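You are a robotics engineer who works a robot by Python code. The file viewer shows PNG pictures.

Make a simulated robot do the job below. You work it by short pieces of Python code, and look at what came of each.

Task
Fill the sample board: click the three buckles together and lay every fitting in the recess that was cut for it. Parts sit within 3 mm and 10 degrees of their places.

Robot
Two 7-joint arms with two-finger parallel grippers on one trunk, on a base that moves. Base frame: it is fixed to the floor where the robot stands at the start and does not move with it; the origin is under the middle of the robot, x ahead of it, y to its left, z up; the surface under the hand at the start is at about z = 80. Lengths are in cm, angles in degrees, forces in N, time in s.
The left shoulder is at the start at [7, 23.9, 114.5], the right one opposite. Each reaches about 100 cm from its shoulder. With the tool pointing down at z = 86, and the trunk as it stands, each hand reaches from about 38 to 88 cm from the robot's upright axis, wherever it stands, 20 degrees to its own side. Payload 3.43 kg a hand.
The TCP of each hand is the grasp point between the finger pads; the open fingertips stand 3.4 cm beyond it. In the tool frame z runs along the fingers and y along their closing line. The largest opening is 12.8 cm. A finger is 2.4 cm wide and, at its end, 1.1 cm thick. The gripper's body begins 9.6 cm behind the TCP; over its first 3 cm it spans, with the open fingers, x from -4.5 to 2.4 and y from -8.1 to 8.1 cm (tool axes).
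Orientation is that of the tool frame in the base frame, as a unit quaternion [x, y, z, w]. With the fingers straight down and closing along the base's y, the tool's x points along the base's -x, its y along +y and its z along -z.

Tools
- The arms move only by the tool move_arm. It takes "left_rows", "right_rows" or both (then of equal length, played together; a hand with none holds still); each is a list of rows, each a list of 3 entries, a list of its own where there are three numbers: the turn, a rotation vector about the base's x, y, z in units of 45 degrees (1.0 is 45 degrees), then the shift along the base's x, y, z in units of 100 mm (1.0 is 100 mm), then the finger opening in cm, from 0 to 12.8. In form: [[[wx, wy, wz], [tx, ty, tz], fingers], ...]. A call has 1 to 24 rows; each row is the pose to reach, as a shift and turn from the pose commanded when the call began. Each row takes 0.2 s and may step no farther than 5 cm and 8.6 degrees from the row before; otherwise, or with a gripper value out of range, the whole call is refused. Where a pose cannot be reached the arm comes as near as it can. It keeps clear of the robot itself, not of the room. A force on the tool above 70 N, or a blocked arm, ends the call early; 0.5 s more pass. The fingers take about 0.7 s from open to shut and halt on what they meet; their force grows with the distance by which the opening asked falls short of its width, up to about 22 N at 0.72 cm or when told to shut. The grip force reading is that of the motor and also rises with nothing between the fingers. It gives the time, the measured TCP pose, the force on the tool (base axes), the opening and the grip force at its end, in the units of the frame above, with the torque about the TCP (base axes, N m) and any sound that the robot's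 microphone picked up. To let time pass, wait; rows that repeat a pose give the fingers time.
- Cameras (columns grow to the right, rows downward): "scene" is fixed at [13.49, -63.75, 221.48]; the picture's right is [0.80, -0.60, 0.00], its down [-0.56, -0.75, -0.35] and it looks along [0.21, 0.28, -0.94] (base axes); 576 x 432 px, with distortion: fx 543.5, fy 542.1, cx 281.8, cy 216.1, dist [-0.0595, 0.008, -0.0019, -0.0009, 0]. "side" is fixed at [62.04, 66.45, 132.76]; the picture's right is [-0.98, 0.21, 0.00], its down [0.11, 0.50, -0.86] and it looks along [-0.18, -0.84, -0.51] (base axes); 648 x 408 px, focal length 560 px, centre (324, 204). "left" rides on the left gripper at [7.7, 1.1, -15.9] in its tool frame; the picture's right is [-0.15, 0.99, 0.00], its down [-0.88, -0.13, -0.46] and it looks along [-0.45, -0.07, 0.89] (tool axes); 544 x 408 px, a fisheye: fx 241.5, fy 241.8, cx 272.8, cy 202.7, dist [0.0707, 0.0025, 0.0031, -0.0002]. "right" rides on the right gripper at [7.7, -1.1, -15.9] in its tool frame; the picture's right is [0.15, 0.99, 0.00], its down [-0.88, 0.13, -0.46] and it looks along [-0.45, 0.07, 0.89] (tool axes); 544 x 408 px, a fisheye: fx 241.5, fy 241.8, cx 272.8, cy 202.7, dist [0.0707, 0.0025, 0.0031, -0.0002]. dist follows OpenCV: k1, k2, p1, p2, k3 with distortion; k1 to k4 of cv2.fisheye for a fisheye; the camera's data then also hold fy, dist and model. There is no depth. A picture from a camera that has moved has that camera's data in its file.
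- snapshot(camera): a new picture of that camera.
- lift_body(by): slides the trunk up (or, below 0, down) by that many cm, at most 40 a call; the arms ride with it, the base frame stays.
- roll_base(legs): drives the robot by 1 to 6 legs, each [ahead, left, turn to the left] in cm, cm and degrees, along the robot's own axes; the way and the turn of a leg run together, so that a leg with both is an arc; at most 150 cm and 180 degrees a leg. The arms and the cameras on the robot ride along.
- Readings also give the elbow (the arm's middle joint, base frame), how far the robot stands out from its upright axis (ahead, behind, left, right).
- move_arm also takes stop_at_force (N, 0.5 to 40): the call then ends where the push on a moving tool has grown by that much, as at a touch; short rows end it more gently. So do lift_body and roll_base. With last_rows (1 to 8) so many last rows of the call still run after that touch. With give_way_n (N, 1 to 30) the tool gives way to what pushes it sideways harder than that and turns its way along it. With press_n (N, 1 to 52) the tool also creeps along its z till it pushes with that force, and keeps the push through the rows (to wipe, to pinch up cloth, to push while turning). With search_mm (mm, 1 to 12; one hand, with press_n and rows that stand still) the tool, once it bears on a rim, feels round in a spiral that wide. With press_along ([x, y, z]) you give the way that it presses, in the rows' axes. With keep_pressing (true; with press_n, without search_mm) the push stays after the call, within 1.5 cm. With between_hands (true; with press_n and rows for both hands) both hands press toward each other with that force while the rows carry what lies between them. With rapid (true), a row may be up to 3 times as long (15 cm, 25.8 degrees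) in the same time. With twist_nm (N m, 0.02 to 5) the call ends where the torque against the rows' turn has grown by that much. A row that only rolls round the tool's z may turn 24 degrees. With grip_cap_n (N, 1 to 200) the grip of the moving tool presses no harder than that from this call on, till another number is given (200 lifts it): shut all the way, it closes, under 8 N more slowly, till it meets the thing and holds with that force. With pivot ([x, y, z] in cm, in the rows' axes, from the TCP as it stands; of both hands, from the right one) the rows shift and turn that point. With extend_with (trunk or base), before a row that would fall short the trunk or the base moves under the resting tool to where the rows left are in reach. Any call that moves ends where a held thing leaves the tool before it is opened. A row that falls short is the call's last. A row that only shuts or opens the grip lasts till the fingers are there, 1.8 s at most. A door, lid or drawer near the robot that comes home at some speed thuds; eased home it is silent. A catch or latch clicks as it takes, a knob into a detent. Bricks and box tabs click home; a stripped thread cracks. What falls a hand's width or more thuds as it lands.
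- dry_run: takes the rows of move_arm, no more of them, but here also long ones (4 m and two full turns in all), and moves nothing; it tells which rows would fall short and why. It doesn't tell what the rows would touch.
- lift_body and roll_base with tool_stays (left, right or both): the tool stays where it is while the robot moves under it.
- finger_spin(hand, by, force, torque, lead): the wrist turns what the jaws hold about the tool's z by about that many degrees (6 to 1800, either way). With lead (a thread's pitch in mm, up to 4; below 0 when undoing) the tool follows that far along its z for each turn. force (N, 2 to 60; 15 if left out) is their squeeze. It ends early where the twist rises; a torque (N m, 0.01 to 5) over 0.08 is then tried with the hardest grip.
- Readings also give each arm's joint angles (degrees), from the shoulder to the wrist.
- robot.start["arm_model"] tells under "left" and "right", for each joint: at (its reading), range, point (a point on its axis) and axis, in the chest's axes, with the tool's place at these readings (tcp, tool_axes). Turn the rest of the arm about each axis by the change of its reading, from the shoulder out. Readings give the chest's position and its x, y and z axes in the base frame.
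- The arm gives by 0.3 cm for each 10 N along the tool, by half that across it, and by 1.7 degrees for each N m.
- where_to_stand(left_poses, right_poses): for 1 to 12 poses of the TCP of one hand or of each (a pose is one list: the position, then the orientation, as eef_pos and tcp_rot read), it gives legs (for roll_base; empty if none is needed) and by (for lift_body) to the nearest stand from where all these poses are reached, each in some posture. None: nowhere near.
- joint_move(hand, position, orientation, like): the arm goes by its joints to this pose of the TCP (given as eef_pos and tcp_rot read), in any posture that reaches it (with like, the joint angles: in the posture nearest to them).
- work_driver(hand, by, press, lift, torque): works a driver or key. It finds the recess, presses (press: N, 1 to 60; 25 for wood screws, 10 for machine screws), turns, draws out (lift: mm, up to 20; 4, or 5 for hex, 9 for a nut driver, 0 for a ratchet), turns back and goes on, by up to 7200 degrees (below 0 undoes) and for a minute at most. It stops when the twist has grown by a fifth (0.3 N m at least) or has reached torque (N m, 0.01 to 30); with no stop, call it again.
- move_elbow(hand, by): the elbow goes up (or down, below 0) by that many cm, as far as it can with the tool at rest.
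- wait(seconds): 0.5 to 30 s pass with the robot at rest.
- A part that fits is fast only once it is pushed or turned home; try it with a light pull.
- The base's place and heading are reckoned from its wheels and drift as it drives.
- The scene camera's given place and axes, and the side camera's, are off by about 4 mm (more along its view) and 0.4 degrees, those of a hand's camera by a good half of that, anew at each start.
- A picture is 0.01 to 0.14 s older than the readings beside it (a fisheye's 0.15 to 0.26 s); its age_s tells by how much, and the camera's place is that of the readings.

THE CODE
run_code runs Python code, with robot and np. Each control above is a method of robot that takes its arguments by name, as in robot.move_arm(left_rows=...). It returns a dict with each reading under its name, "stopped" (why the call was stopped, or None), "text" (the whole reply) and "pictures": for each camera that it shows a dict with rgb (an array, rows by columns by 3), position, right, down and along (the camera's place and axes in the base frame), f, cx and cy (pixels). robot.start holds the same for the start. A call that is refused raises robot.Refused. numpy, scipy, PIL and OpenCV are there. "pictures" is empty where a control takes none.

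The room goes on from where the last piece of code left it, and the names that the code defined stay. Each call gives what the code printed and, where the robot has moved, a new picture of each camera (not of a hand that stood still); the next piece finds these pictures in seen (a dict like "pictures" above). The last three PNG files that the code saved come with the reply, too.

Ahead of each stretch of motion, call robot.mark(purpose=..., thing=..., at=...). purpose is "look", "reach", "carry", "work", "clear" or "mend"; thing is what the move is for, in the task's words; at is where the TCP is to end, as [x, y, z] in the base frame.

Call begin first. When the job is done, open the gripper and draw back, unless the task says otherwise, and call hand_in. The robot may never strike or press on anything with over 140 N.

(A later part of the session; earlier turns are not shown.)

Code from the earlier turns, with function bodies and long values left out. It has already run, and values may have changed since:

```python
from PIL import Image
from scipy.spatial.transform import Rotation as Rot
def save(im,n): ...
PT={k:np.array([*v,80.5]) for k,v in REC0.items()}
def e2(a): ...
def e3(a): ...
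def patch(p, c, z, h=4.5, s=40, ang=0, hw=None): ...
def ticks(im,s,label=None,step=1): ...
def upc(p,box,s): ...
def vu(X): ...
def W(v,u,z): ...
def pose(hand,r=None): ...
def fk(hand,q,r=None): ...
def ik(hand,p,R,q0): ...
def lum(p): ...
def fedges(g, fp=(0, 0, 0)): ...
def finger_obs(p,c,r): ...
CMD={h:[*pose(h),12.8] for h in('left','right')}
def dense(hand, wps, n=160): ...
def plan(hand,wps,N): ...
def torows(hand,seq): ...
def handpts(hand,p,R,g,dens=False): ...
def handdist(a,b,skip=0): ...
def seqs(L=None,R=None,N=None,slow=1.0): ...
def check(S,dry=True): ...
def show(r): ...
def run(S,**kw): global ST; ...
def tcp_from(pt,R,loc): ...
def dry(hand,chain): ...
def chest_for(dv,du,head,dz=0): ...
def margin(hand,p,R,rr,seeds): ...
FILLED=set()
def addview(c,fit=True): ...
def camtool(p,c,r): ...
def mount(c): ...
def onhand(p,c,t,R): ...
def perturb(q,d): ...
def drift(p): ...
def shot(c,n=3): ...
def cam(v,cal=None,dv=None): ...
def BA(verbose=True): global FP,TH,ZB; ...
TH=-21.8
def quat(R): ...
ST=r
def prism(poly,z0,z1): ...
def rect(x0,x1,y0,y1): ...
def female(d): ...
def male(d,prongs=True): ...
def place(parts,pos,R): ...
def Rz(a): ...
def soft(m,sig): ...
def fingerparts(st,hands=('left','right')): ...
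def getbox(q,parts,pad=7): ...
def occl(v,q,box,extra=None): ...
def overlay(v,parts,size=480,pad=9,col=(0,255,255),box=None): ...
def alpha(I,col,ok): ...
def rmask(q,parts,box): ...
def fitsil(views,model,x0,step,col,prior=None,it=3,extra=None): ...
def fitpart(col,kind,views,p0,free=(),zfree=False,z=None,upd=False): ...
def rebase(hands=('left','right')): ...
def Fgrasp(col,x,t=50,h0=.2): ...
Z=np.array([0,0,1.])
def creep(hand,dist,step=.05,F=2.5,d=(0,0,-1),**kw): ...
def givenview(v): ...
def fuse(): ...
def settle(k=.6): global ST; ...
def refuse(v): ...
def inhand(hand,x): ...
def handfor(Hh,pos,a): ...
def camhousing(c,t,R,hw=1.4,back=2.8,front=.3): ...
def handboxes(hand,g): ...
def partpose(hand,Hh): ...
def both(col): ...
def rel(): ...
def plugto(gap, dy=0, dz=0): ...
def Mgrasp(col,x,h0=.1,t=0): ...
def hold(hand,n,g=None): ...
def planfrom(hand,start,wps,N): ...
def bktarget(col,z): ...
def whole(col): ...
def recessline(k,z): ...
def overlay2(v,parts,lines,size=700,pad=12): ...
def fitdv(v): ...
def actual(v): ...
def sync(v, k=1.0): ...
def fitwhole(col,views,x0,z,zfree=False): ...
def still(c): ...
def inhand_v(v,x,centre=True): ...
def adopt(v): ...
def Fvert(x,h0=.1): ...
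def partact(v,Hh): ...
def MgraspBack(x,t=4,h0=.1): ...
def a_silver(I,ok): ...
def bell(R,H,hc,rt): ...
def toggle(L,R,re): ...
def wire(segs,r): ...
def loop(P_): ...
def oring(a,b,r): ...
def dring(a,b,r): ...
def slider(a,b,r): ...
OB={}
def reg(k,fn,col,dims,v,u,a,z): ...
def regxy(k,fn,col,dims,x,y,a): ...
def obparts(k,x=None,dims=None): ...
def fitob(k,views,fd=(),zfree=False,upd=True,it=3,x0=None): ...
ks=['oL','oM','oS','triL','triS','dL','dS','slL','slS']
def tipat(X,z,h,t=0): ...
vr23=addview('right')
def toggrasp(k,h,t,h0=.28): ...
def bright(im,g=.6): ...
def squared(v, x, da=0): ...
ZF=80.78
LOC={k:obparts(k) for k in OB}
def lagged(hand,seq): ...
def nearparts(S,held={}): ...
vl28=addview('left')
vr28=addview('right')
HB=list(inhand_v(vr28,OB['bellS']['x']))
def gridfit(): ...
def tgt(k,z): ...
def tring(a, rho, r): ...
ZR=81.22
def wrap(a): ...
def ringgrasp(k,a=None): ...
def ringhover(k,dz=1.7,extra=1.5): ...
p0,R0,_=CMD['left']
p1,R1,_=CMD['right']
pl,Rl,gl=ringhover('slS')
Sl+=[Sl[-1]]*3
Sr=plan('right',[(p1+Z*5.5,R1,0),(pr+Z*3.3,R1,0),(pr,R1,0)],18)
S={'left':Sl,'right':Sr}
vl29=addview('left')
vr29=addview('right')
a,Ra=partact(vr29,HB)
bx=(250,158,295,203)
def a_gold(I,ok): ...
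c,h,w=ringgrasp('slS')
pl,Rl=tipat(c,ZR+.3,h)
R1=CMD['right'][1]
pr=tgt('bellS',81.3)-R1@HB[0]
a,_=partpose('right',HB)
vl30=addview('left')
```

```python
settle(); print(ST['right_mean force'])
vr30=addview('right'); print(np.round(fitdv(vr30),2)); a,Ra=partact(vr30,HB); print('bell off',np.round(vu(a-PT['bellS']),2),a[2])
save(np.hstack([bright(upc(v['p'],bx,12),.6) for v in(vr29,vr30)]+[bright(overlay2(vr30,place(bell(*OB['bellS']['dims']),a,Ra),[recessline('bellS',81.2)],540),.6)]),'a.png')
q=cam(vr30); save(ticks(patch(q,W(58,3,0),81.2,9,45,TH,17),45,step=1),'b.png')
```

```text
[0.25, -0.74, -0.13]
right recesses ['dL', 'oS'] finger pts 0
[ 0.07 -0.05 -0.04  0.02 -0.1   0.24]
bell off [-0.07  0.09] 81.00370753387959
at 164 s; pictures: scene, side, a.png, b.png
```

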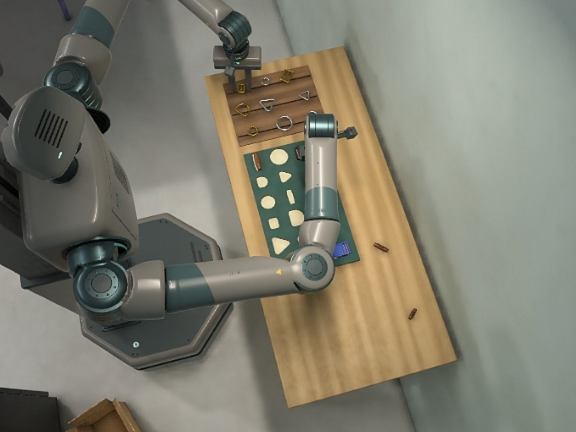

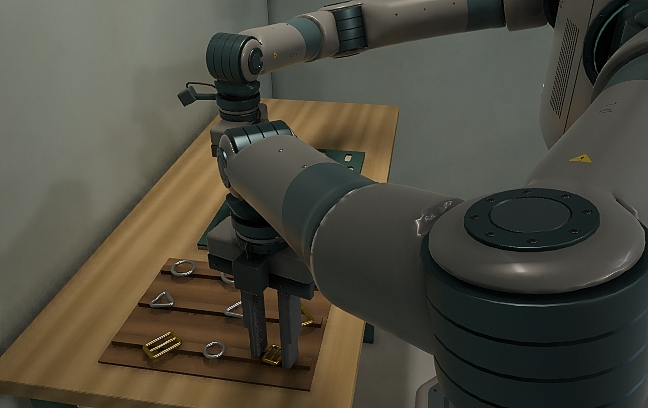

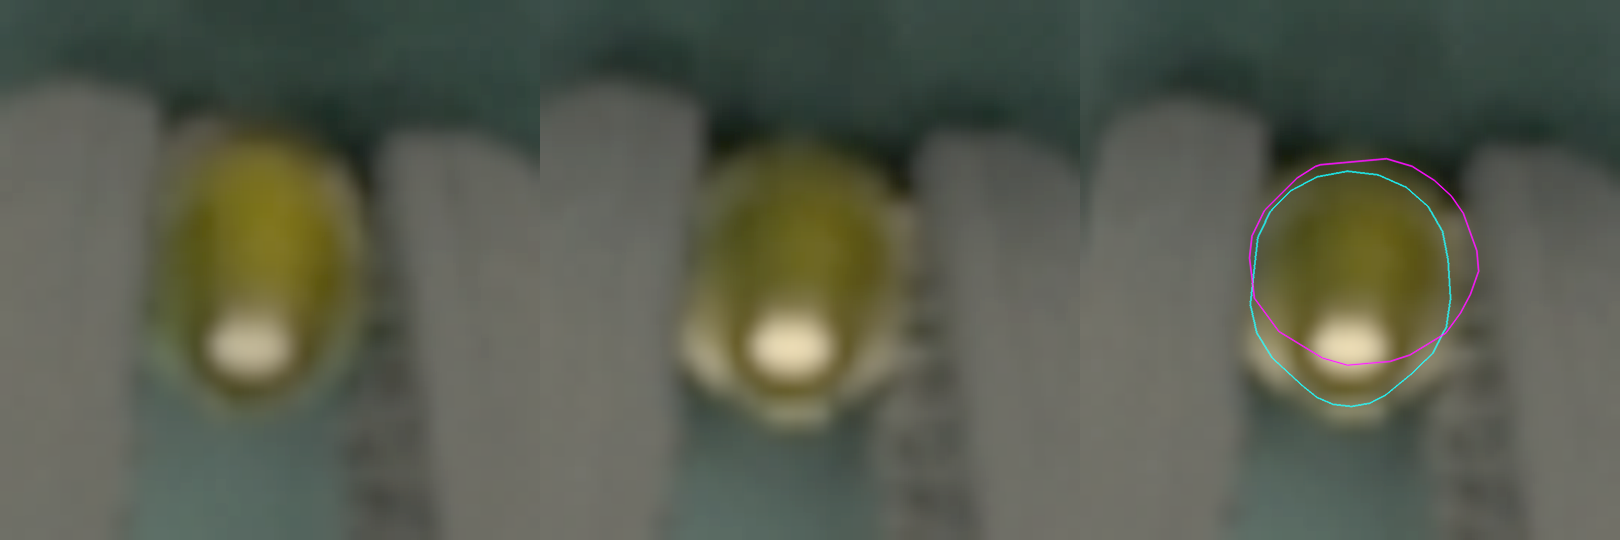

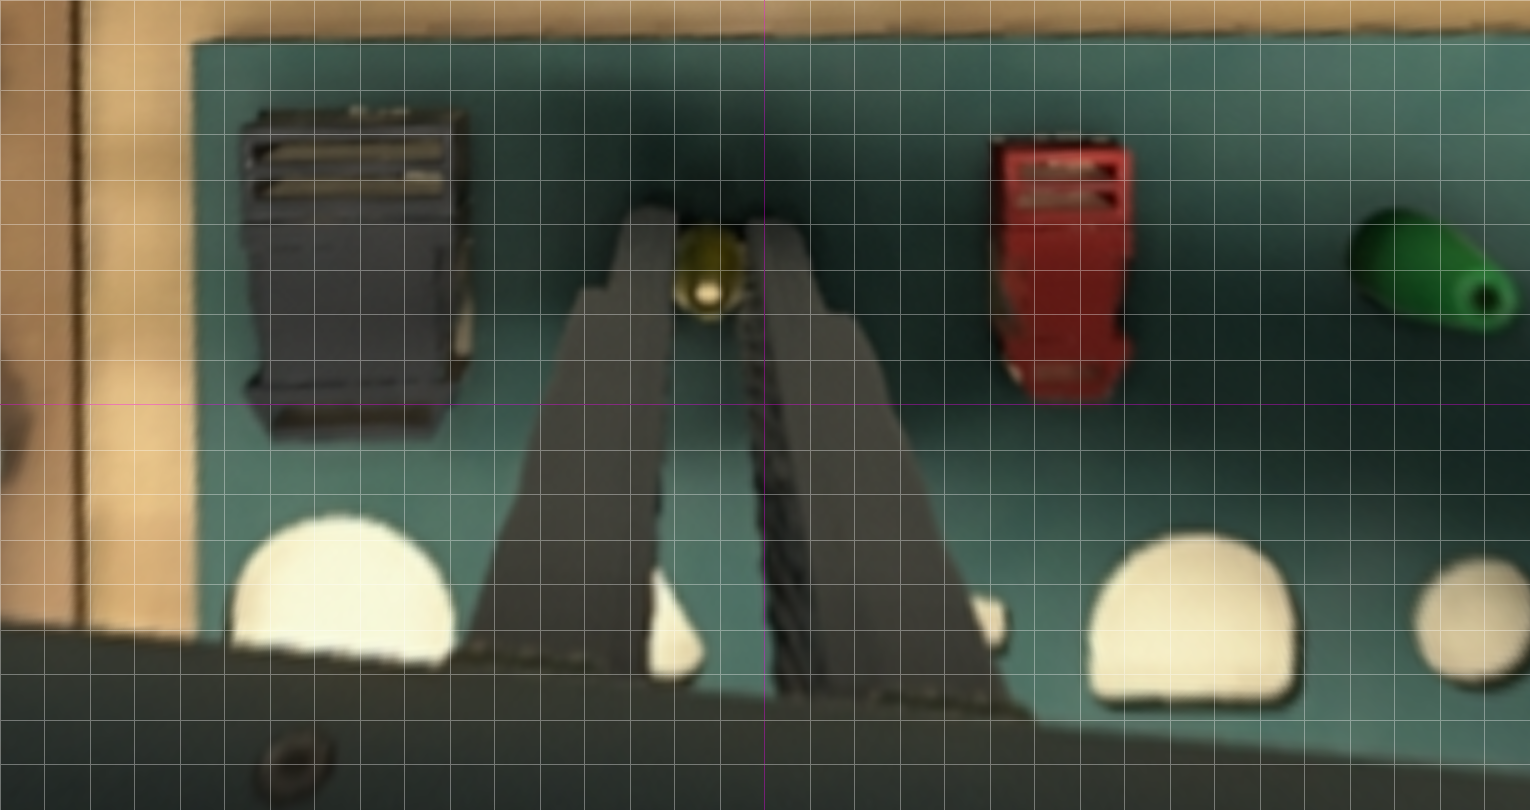

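```python
p,R,_=CMD['right']; p2=p-.09*e3(TH+90)+.04*e3(TH)
robot.mark(purpose='carry',thing='small cord end into its recess',at=[float(x) for x in p2-Z*.15])
r=run({'right':[(p2-Z*d,R,0) for d in(-.02,.03,.08,.14,.2,.26,.32,.38)]},stop_at_force=3)
settle(); print(ST['right_mean force'])
vr30=addview('right'); print(np.round(fitdv(vr30),2)); a,Ra=partact(vr30,HB); print('bell off',np.round(vu(a-PT['bellS']),2),a[2],'tips',actual(vr30)[0][2]-3.4)
save(np.hstack([bright(upc(v['p'],bx,12),.6) for v in(vr29,vr30)]),'a.png')
```

```text
left [58.14 16.95 84.55] err [ 0.   -0.01 -0.02] [0.08 0.   0.01] gap 3.28 grip 0.1 F [0.4, 0.3, 0.7] T [0.01, 0.01, 0.0] q [  89   68 -101  123  -97   80  -51] elb [ 47  49 115]
right [ 58.26 -18.76  84.58] err [0. 0. 0.] [0. 0. 0.] gap 1.52 grip 22.0 F [0.8, 0.5, 0.0] T [0.01, -0.01, 0.01] q [  76    9  -80   86 -105   96   81] elb [ 35 -44 106]
stopped: stopped in row 6 (right hand): the force on the tool changed by as much as was asked; the commanded pose now lies on the row's line, as far along as the tool got | time_s: 165.7 / right joints allow a turn about the tool's z of: [100.0, -250.0] / stopped in row 6 (right hand): the force on the tool changed by as much as was asked; the commanded pose now lies on the row's line, as far along as the tool got
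[0.33, -0.13, 0.32]
right recesses ['dL', 'oS'] finger pts 0
[ 0.01 -0.04  0.01 -0.04  0.02  0.16]
bell off [-0.06 -0.01] 80.93350085866729 tips 81.23211359036134
at 166 s; pictures: scene, side, a.png
```

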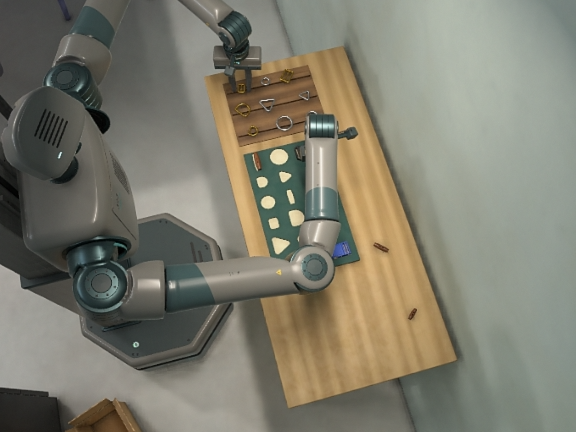

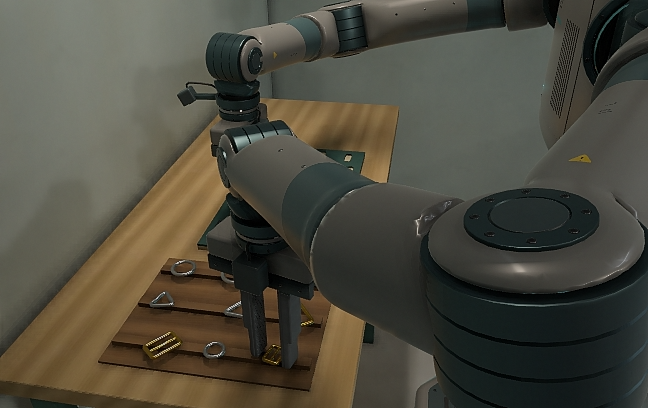

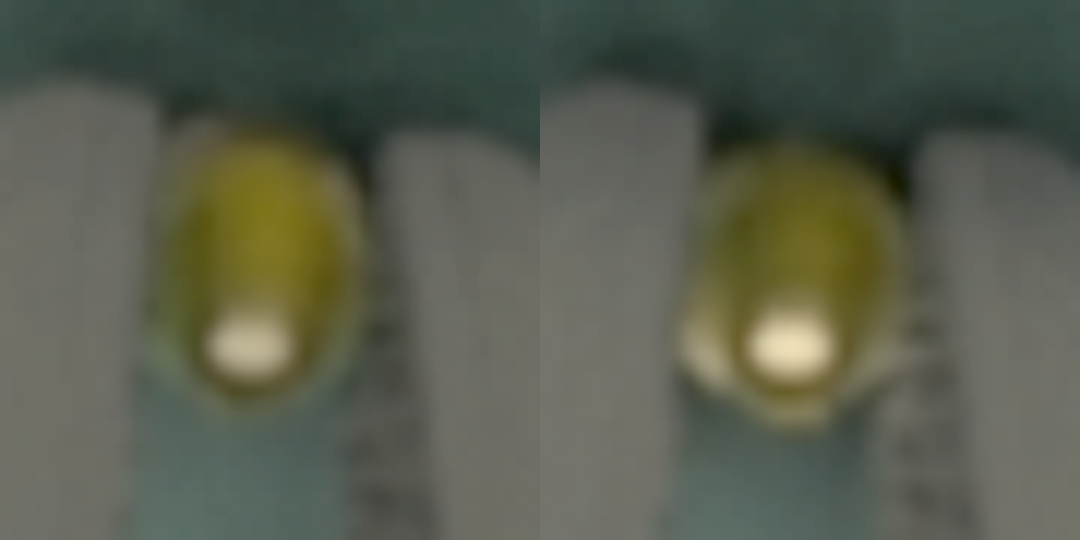

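```python
ZR=81.19
for k in ks: OB[k]['x'][3]=ZR
p,R,_=CMD['right']; pl,Rl,_=CMD['left']
robot.mark(purpose='clear',thing='small cord end (left hand grips the small slider)',at=[float(x) for x in p])
r=run({'right':[(p+Z*.03,R,g) for g in(1.65,1.9,2.4,2.9,2.9,2.9)],'left':[(pl+Z*.02,Rl,g) for g in(2.9,2.5,2.1,0,0,0)]})
settle(); FILLED.add('bellS'); LOC['bellS']=place(bell(*OB['bellS']['dims']),tgt('bellS',ZF),np.eye(3))
vl31=addview('left'); fitdv(vl31); vr31=addview('right'); fitdv(vr31); vl31['off']=vr31['off']=True
fitob('slS',[vl31]); HR=squared(vl31,OB['slS']['x']); print(HR, 'raw',inhand_v(vl31,OB['slS']['x'])[1][:,0])
save(np.hstack([overlay(vl31,obparts('slS'),700,18),bright(overlay2(vr31,LOC['bellS'],[recessline('bellS',81.2)],700),.7)]),'a.png')
```

```text
left [58.13 16.95 84.73] err [-0.04  0.01  0.13] [-0.18  0.25  0.02] gap 2.24 grip 21.4 F [-0.6, -1.1, 1.1] T [0.01, 0.0, -0.02] q [  89   68 -101  123  -97   80  -51] elb [ 47  49 115]
right [ 58.43 -18.73  84.67] err [0.15 0.03 0.04] [-0.04  0.22 -0.11] gap 2.89 grip 0.1 F [-0.4, 0.1, 1.1] T [0.0, 0.0, 0.01] q [  76    9  -80   86 -104   96   81] elb [ 35 -44 105]
stopped: None | time_s: 168.0 / left joints allow a turn about the tool's z of: [120.0, -220.0] / right joints allow a turn about the tool's z of: [100.0, -250.0]
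left recesses [] finger pts 0
right recesses ['oS'] finger pts 0
slS vu [47.79 37.35] a-TH -15.4 z 81.19 dims []
[array([-0.11939185,  0.00732113,  3.49463692]), array([[ 5.33184742e-06, -9.99962996e-01,  8.60268995e-03],
       [-9.99999808e-01, -4.87537282e-19,  6.19788278e-04],
       [-6.19765344e-04, -8.60269161e-03, -9.99962804e-01]])] raw [-1.04042682e-02 -9.99945623e-01 -7.09285652e-04]
at 169 s; pictures: scene, right, left, side, a.png
```

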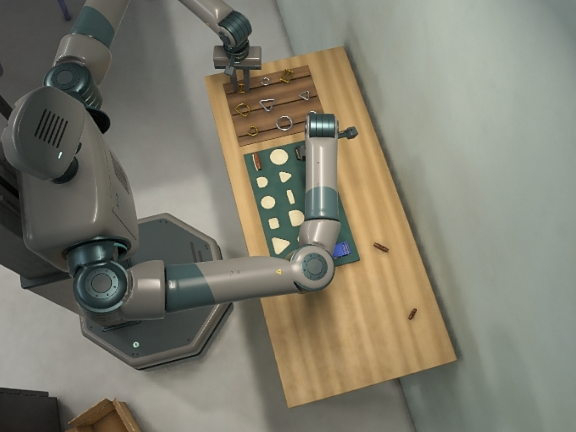

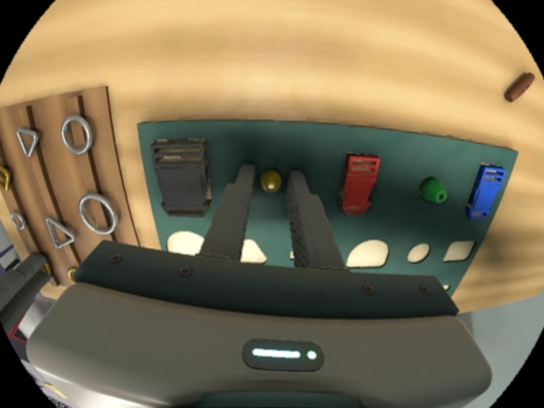

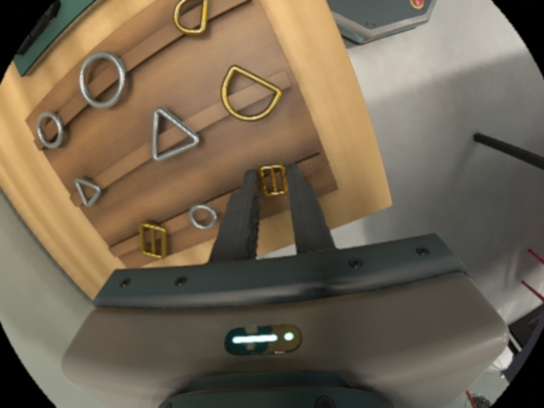

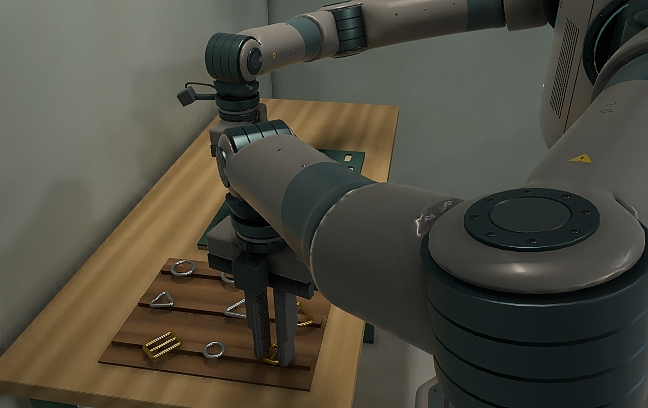

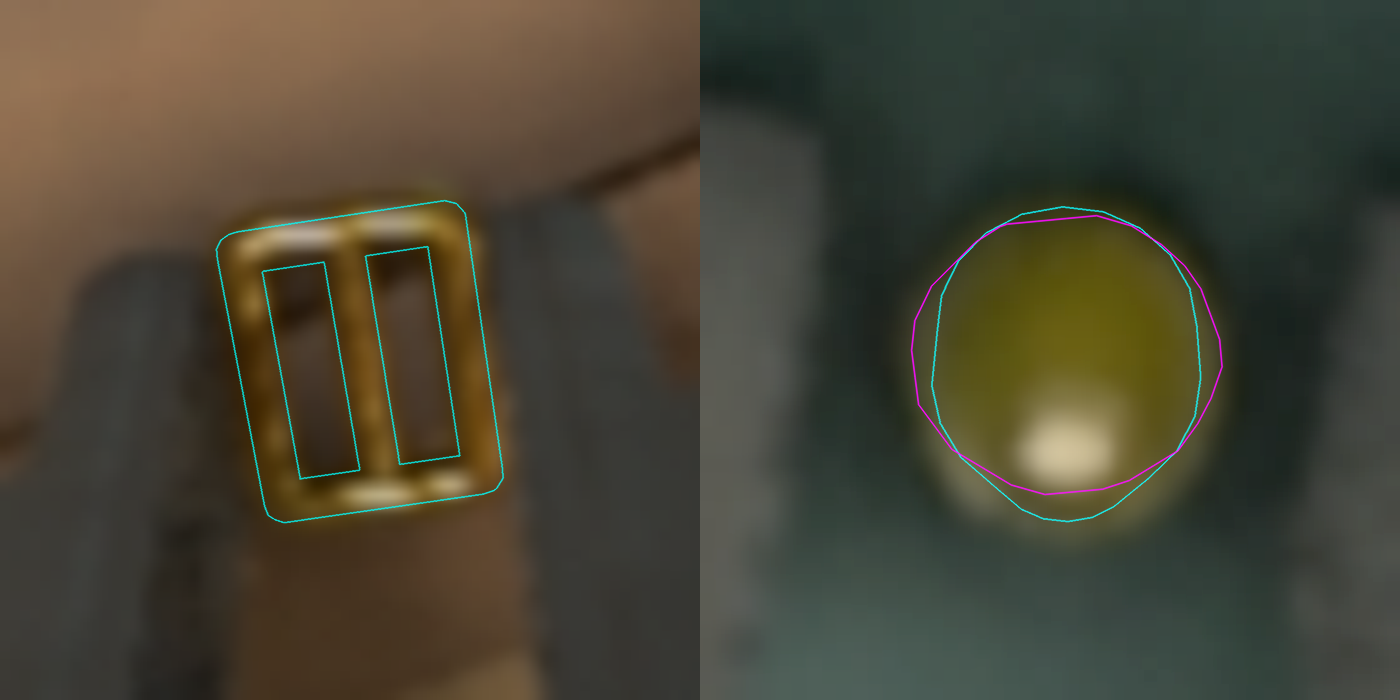

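```python
def ringinhand(k,v):
    x0=OB[k]['x'].copy(); x0[3]=actual(v)[0][2]-3.43
    x=fitob(k,[v],upd=False,x0=x0); H=squared(v,x); raw=inhand_v(v,x)
    print('in hand',np.round(H[0],2),'yaw off square %.1f'%np.degrees(Rot.from_matrix(raw[1]@H[1].T).as_rotvec()[2])); return H,x
OB['slS']['dims'][:2]=[2.24,2.72]
HR,x=ringinhand('slS',vl31); HR[0][1]=0
LOC.pop('slS'); sync(vl31,.6); sync(vr31,.6)
OB['togS']['dims']=[3.1,.54,.39]; OB['togM']['dims']=[4.1,.62,.45]
p0,R0,_=CMD['left']; p1,R1,_=CMD['right']
pl,Rl=handfor(HR,tgt('slS',82.0),TH); hS=OB['togS']['x'][2]; pr,Rr=toggrasp('togS',hS,6,.22)
Sr=plan('right',[(p1+Z*4.5,R1,2.9),(pr+Z*5.5-e3(TH)*1.5,Rr,2.8),(pr+Z*2.2,Rr,2.7)],20); Sr+=[Sr[-1]]*4
Sl=hold('left',4)+plan('left',[(p0+Z*3.3,R0,0),(pl+Z*2.2,Rl,0),(pl,Rl,0)],20)
S={'left':Sl,'right':Sr}; check(S); nearparts(S,{'left':((-1.5,-1.2,3),(1.5,1.2,3.45))})
```

```text
slS vu [47.78 37.33] a-TH -15.1 z 81.25 dims []
in hand [-0.1   0.01  3.43] yaw off square -0.9
left rows 24 max v 55.0 min z 81.26 | right rows 24 max v 81.4 min z 81.54 | hands apart 21.9
every row is in reach
left nearest [('togL', 2.05), ('dL', 2.75), ('dS', 2.8)]
right nearest [('bellS', 0.71), ('togS', 1.77), ('black', 2.85)]
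at 169 s; pictures: scene, side
```

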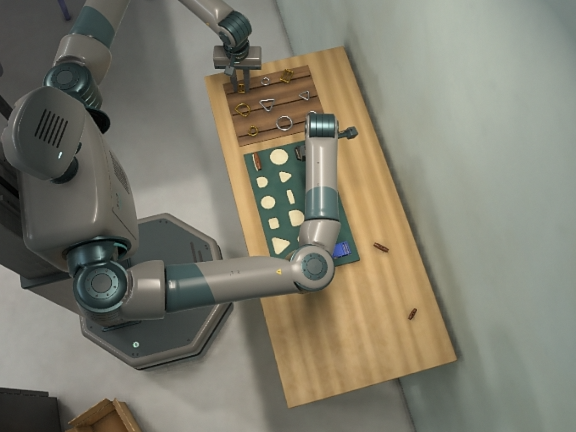

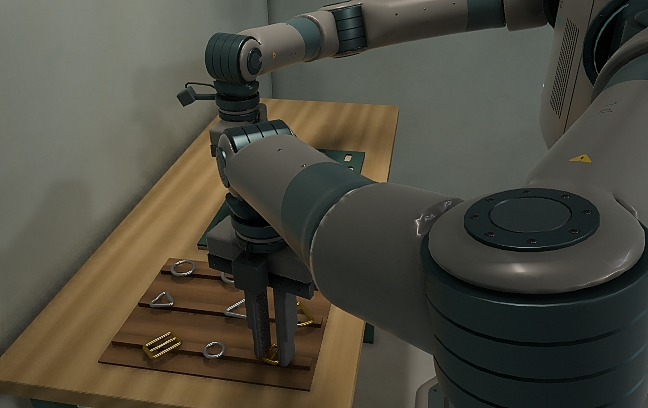

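```python
robot.mark(purpose='carry',thing='small slider to its recess (right hand on to the small toggle)',at=[float(x) for x in pl])
r=run(S); settle(); show(ST)
vl32=addview('left'); vr32=addview('right'); print(np.round(fitdv(vl32),2),np.round(fitdv(vr32),2))
def held(k,v,H): return place(OB[k]['fn'](*OB[k]['dims']),*partact(v,H))
a,Ra=partact(vl32,HR); print('off',np.round(vu(a-tgt('slS',0)),2),a[2]); fitob('togS',[vr32])
save(np.hstack([overlay2(vl32,held('slS',vl32,HR),[recessline('slS',80.87)]),overlay(vr32,obparts('togS'),700,18)]),'a.png')
```

```text
left [ 40.52 -23.53  85.4 ] err [-0.12 -0.04 -0.03] [ 0.12  0.26 -0.26] gap 2.24 grip 21.5 F [0.0, 1.2, -0.1] T [0.01, -0.02, -0.01] q [ 87   8 -97 110 -95  84  12] elb [ 56   7 113]
right [ 54.81 -65.15  85.8 ] err [-0.05 -0.03 -0.08] [ 0.4  -0.09 -0.07] gap 2.79 grip 0.1 F [0.0, -0.8, -0.5] T [0.01, 0.0, 0.02] q [ 78  43 -75  65 -98  86 -20] elb [ 18 -62 109]
stopped: None | time_s: 174.6 / left joints allow a turn about the tool's z of: [180.0, -160.0] / right joints allow a turn about the tool's z of: [190.0, -150.0]
left [ 40.49 -23.49  85.43] err [-0.06 -0.   -0.  ] [ 0.06  0.09 -0.1 ] gap 2.24 grip 21.4 F [0.0, 0.9, 0.4] T [0.02, 0.01, 0.02] q [ 87   8 -97 110 -95  84  12] elb [ 56   7 113]
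right [ 54.76 -65.1   85.78] err [-0.04  0.01 -0.04] [ 0.18 -0.04 -0.01] gap 2.79 grip 0.0 F [0.1, 0.2, -0.9] T [0.02, -0.04, -0.01] q [ 78  43 -75  65 -98  86 -20] elb [ 19 -62 109]
stopped: None | time_s: 175.1
left recesses ['dL', 'oS', 'slL', 'triL', 'togS'] finger pts 0
right recesses [] finger pts 0
[-0.04 -0.07 -0.   -0.09  0.09  0.28] [0. 0. 0. 0. 0. 0.]
off [-0.17 -0.14] 81.9927908354572
togS vu [ 75.29 -39.95] a-TH 42.1 z 79.95 dims []
at 175 s; pictures: scene, right, left, side, a.png
```

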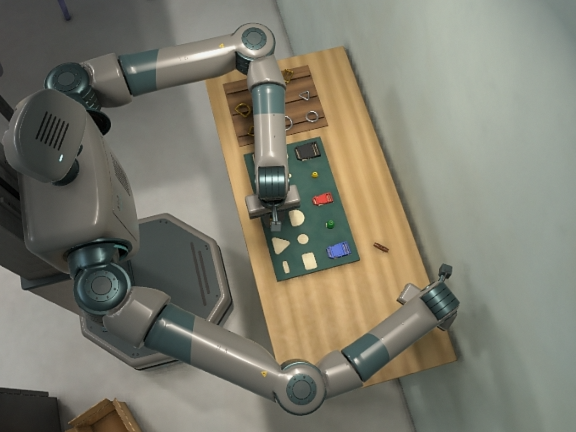

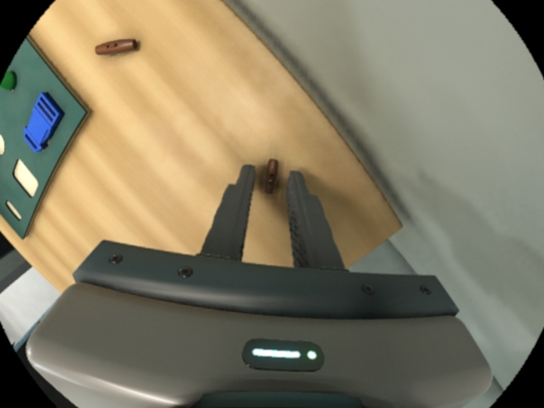

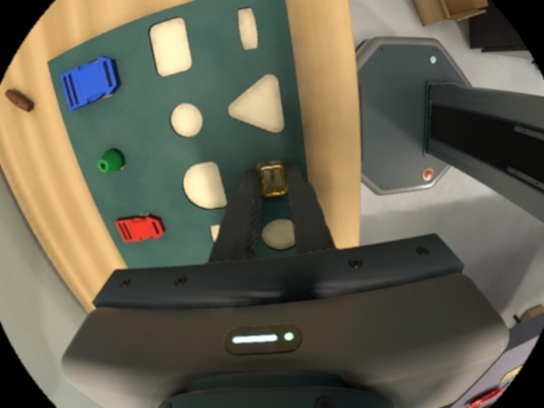

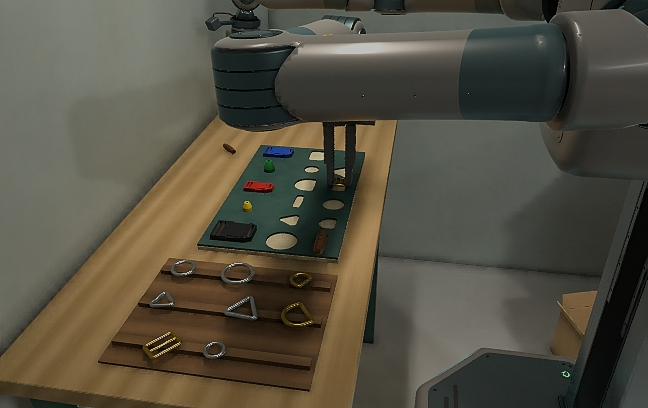

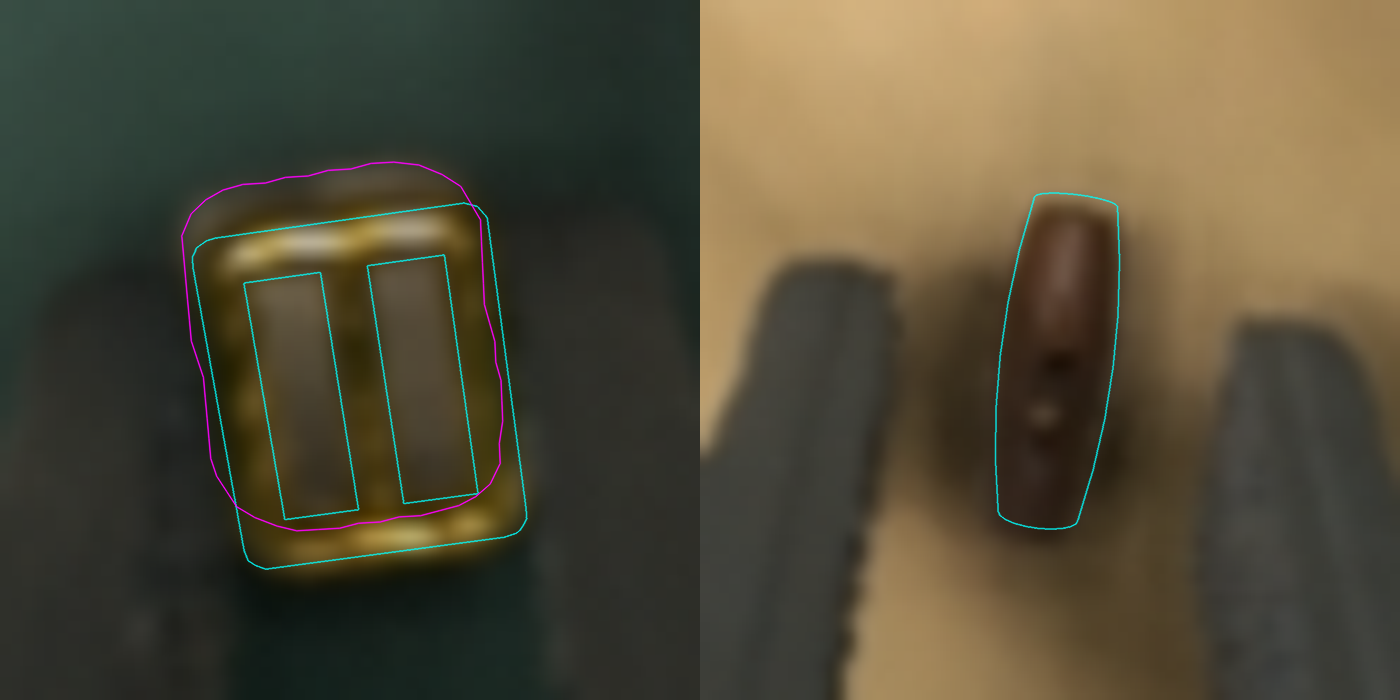

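```python
sync(vl32); sync(vr32,.7)
OB['togS']['x'][:2]-=.1*e2(hS); hS=OB['togS']['x'][2]-.4
pl,Rl=handfor(HR,tgt('slS',81.45),TH); pr,Rr=toggrasp('togS',hS,6,.22)
robot.mark(purpose='carry',thing='small slider into its recess',at=[float(x) for x in pl-Z*.3])
r=run(seqs(L=[(pl,Rl,0)],R=[(pr,Rr,2.3)],N=6))
r=creep('left',.7,.07,2.5); settle()
vl33=addview('left'); vr33=addview('right'); print(np.round(fitdv(vl33),2)); fitdv(vr33); vr33['off']=True
a,Ra=partact(vl33,HR); print('off',np.round(vu(a-tgt('slS',0)),2),a[2],'yaw',np.degrees(np.arctan2(Ra[1,0],Ra[0,0]))-TH)
save(np.hstack([bright(overlay2(vl33,held('slS',vl33,HR),[recessline('slS',81.)]),.7),bright(overlay(vr33,obparts('togS'),700,18),.7)]),'a.png')
```

```text
left [ 40.65 -23.52  84.69] err [ 0.01 -0.03 -0.19] [ 0.29 -0.6  -0.16] gap 2.24 grip 21.7 F [0.5, -0.6, 0.4] T [-0.01, 0.01, 0.0] q [ 87   8 -97 110 -96  84  12] elb [ 56   6 113]
right [ 54.94 -65.26  83.87] err [-0.03 -0.19  0.19] [ 0.07  0.2  -0.01] gap 2.34 grip 0.1 F [-0.1, 0.2, -0.3] T [-0.06, 0.02, 0.01] q [ 77  42 -76  63 -99  84 -22] elb [ 18 -62 108]
stopped: None | time_s: 176.9 / left joints allow a turn about the tool's z of: [180.0, -160.0] / right joints allow a turn about the tool's z of: [190.0, -150.0]
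left [ 40.83 -23.43  84.57] err [0. 0. 0.] [0. 0. 0.] gap 2.24 grip 21.5 F [-0.4, -0.1, 0.2] T [0.01, -0.04, 0.02] q [ 87   8 -98 110 -96  84  12] elb [ 56   6 113]
right [ 54.99 -65.16  83.68] err [ 0.02 -0.09  0.  ] [ 0.07  0.2  -0.01] gap 2.34 grip 0.1 F [-0.1, 0.8, 0.6] T [0.02, 0.02, 0.01] q [ 77  42 -76  64 -99  84 -22] elb [ 19 -61 108]
stopped: stopped in row 7 (left hand): the force on the tool changed by as much as was asked; the commanded pose now lies on the row's line, as far along as the tool got | time_s: 178.9 / left joints allow a turn about the tool's z of: [180.0, -160.0] / stopped in row 7 (left hand): the force on the tool changed by as much as was asked; the commanded pose now lies on the row's line, as far along as the tool got
left recesses ['dL', 'oS', 'slL', 'triL'] finger pts 0
right recesses [] finger pts 0
[-0.07 -0.    0.05 -0.17  0.05  0.1 ]
off [0.09 0.08] 81.22396095947204 yaw -0.04922020655780557
at 179 s; pictures: scene, right, left, side, a.png
```

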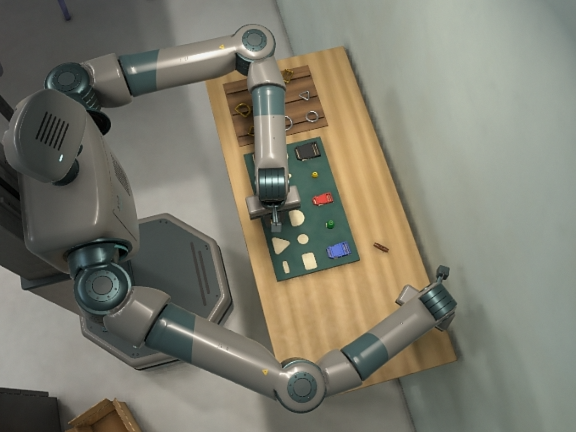

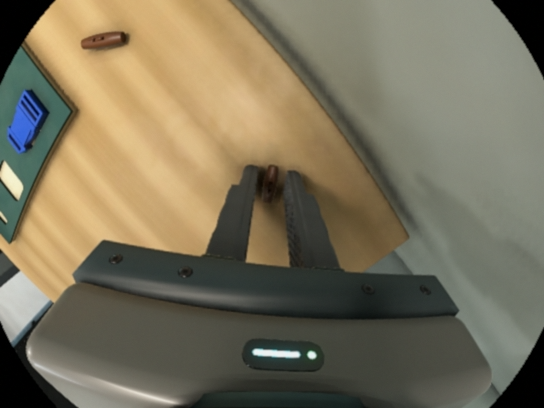

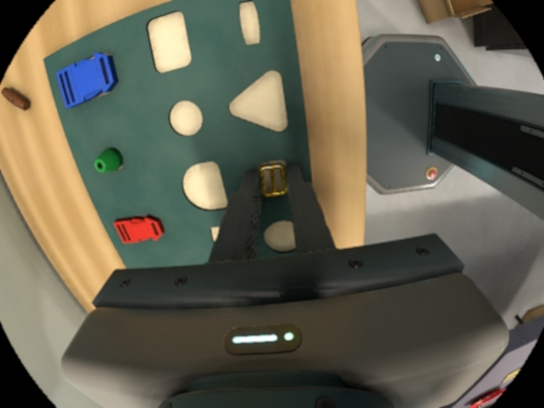

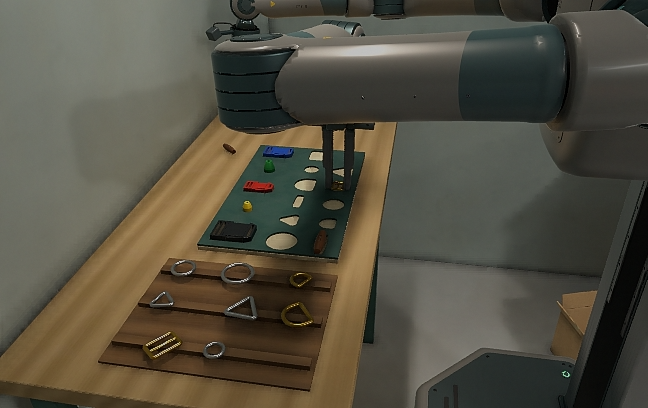

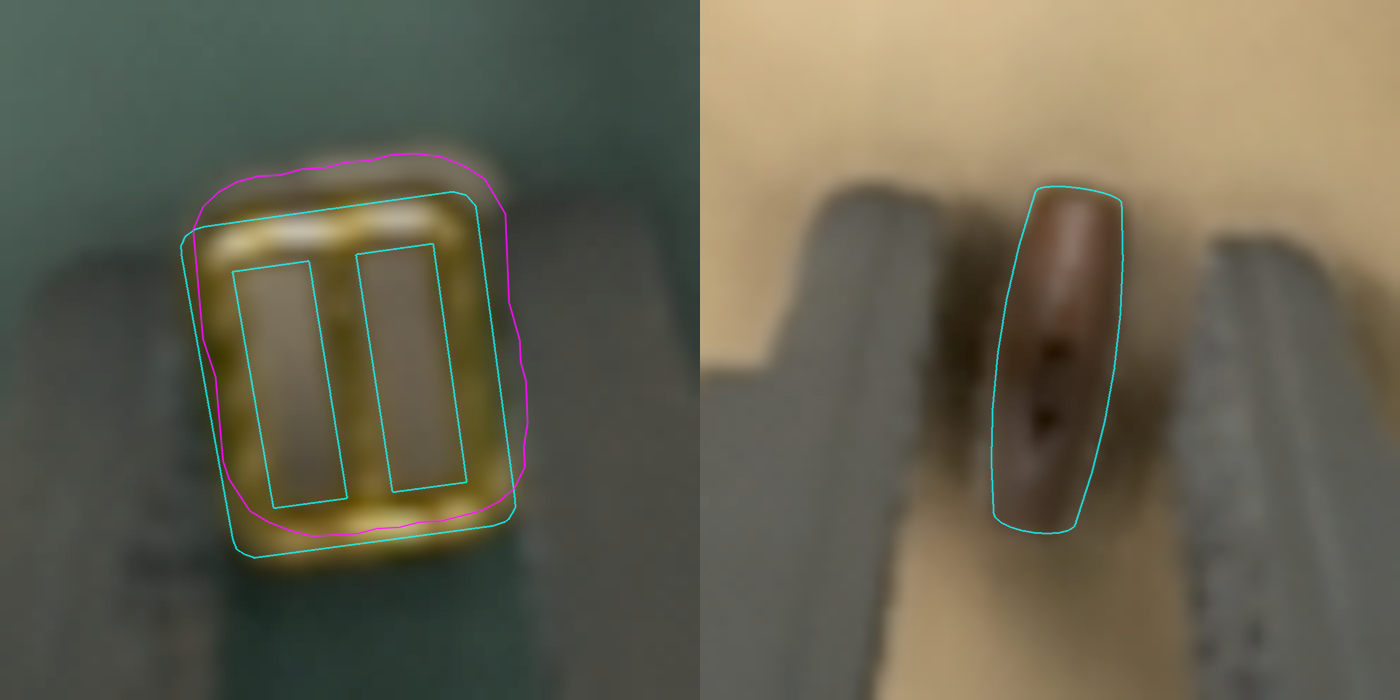

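```python
p,R,_=CMD['left']; pr,Rr,_=CMD['right']; p=p+Z*.04-.04*e3(TH)-.04*e3(TH+90)
robot.mark(purpose='clear',thing='small slider (right hand grips the small toggle)',at=[float(x) for x in p])
r=run({'left':[(p,R,g) for g in(0,2.35,2.6,3.1,3.6,3.6)],'right':[(pr,Rr,g) for g in(2.0,1.7,1.4,1.0,0,0)]})
settle(); FILLED.add('slS')
def laid(k,a=None): return place(OB[k]['fn'](*OB[k]['dims']),tgt(k,ZF),Rz(TH+(90 if k.startswith('tog') else 0) if a is None else a))
LOC['slS']=laid('slS')
vl34=addview('left'); fitdv(vl34); vr34=addview('right'); fitdv(vr34); vl34['off']=vr34['off']=True; vsd=still('side')
HT=squared(vr34,OB['togS']['x']); print(HT[0]); HT[0][1]=0
save(np.hstack([bright(overlay2(vl34,LOC['slS'],[recessline('slS',80.87)],560),.7),bright(overlay2(vsd,LOC['slS'],[recessline('slS',81.2)],560,6),.7),bright(overlay(vr34,held('togS',vr34,HT),560,18),.7)]),'a.png')
```

```text
left [ 40.62 -23.43  84.66] err [-0.14  0.04  0.03] [ 0.13  0.03 -0.13] gap 3.62 grip 0.0 F [-0.3, -0.6, 0.8] T [0.0, -0.06, 0.01] q [ 87   8 -98 110 -96  84  12] elb [ 56   7 113]
right [ 54.95 -65.18  83.67] err [-0.01 -0.1  -0.02] [0.33 0.16 0.15] gap 1.04 grip 20.6 F [0.0, -0.3, -0.3] T [0.04, 0.0, -0.01] q [ 76  42 -76  63 -99  84 -22] elb [ 19 -61 108]
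stopped: None | time_s: 181.3 / left joints allow a turn about the tool's z of: [180.0, -160.0] / right joints allow a turn about the tool's z of: [190.0, -150.0]
left recesses ['oS', 'slL', 'triL'] finger pts 0
right recesses [] finger pts 0
[-0.28878911 -0.03028685  3.78660744]
at 182 s; pictures: scene, right, left, side, a.png
```

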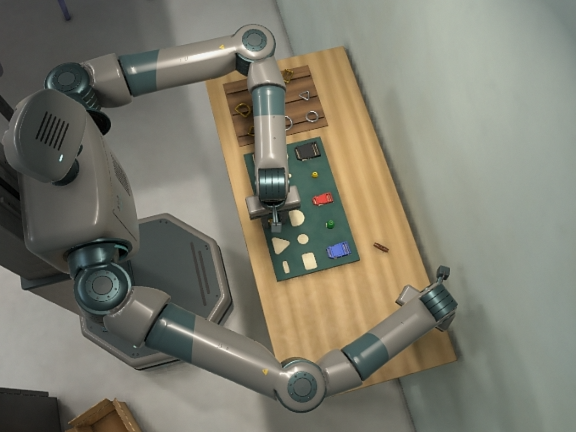

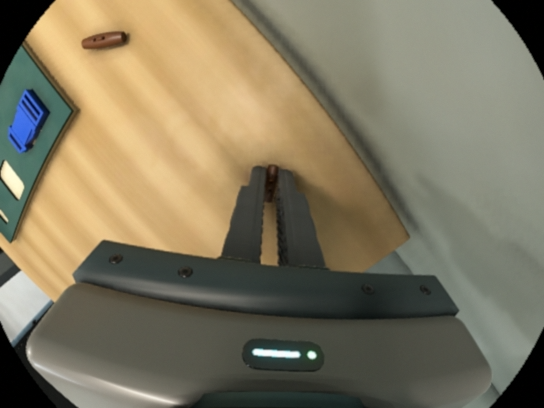

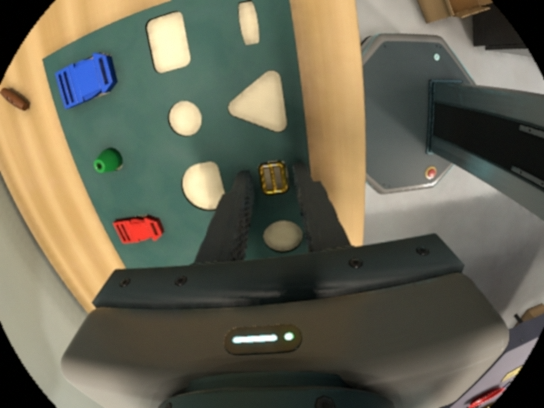

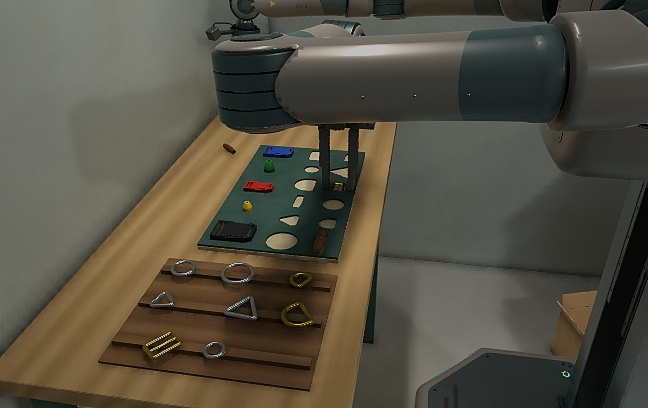

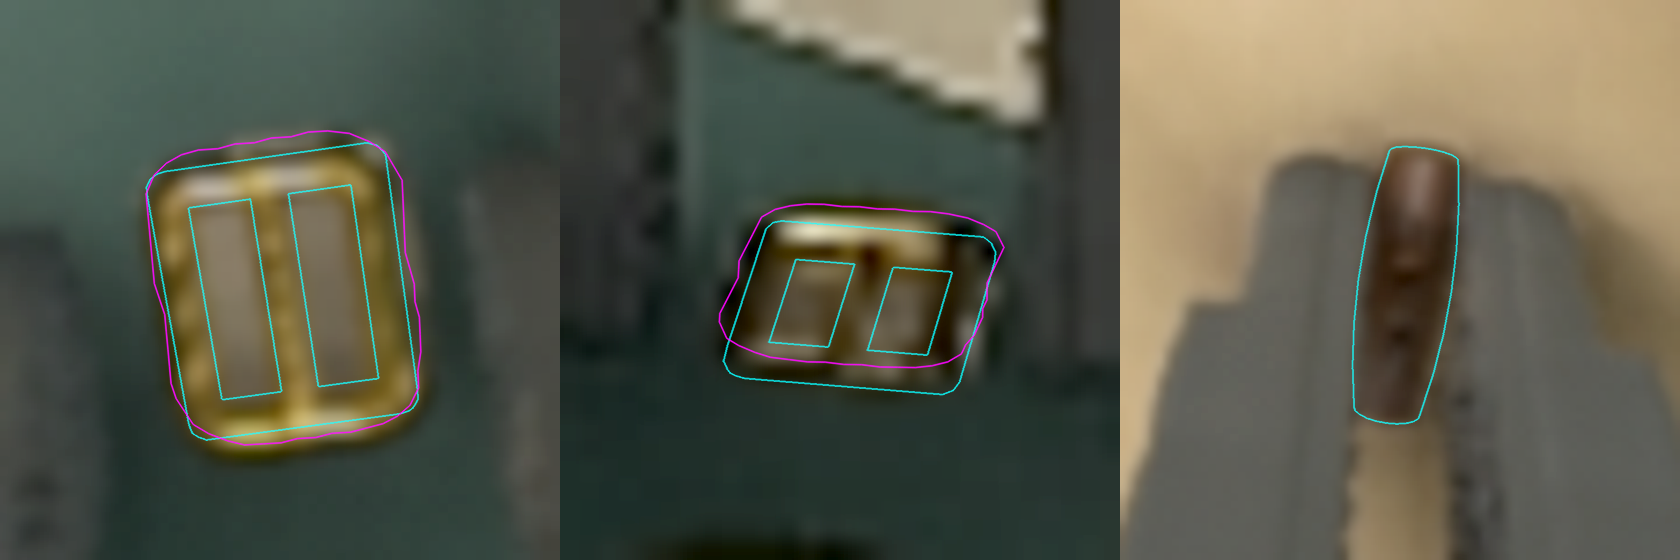

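```python
import inspect
for k in OB: print(k, np.round(vu(OB[k]['x'][:2]),2), np.round(OB[k]['x'][2]-TH,1), np.round(OB[k]['x'][3],2), np.round(OB[k]['dims'],2), OB[k]['col'])
for k in PT: print(k, np.round(vu(tgt(k,81)[:2]),2), np.round(vu(PT[k][:2]),2))
```

```text
oL [57.16 22.37] -0.0 81.19 [4.89 0.   0.22] <function a_silver at 0x7ff889995080>
oM [65.63 22.46] -0.0 81.19 [3.67 0.   0.2 ] <function a_silver at 0x7ff889995080>
oS [55.39 37.74] -0.0 81.19 [2.67 0.   0.18] <function a_silver at 0x7ff889995080>
triL [53.99 29.88] -96.0 81.19 [1.57 0.49 0.21] <function a_silver at 0x7ff889995080>
triS [65.62 29.97] -76.2 81.19 [1.15 0.46 0.18] <function a_silver at 0x7ff889995080>
dL [46.78 30.04] 37.6 81.19 [3.64 4.25 0.21] <function a_gold at 0x7ff889900680>
dS [47.91 22.18] -34.3 81.19 [2.56 2.9  0.18] <function a_gold at 0x7ff889900680>
slL [62.13 38.02] -37.0 81.19 [2.88 4.18 0.21] <function a_gold at 0x7ff889900680>
slS [47.79 37.35] -15.4 81.19 [2.24 2.72 0.18] <function a_gold at 0x7ff889900680>
bellL [ 62.67 -31.92] 21.8 79.95 [1.02 2.41 1.06 0.59] green
bellS [ 57.32 -27.76] 21.8 79.95 [0.74 1.72 0.78 0.42] yellow
togL [76.99 -3.86] 134.0 79.95 [5.25 0.74 0.53] brown
togM [ 72.74 -20.68] 136.9 79.95 [4.1  0.62 0.45] brown
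togS [ 75.22 -40.02] 42.1 79.95 [3.1  0.54 0.39] brown
bkL [61.2  11.84] [61.2  11.84]
bellS [61.18  4.17] [61.18  4.17]
bkS [61.26 -3.5 ] [61.26 -3.5 ]
bellL [ 61.18 -11.16] [ 61.18 -11.16]
bkM [ 61.25 -18.81] [ 61.25 -18.81]
oL [52.95 12.49] [52.95 12.48]
triS [52.95  6.1 ] [52.94  6.11]
togM [52.95 -0.29] [52.95 -0.3 ]
dL [53.05 -6.67] [52.87 -6.68]
oS [ 52.94 -13.06] [ 52.94 -13.07]
slL [ 52.94 -19.45] [ 52.94 -19.44]
togL [46.46 12.48] [46.49 12.45]
dS [46.47  6.09] [46.37  6.12]
oM [46.45 -0.29] [46.46 -0.28]
slS [46.45 -6.68] [46.44 -6.67]
triL [ 46.45 -13.07] [ 46.44 -13.09]
togS [ 46.45 -19.46] [ 46.46 -19.46]
at 182 s; pictures: none, as the robot has not moved
```

```python
a=shot('scene'); b=shot('side'); l=shot('left'); r_=shot('right')
save(np.array(Image.fromarray(a['rgb']).resize((1152,864),Image.BICUBIC)),'a.png')
save(np.array(Image.fromarray(b['rgb']).resize((1296,816),Image.BICUBIC)),'b.png')
save(np.concatenate([l['rgb'],r_['rgb']],1),'c.png')
```

```text
at 182 s; pictures: a.png, b.png, c.png
```

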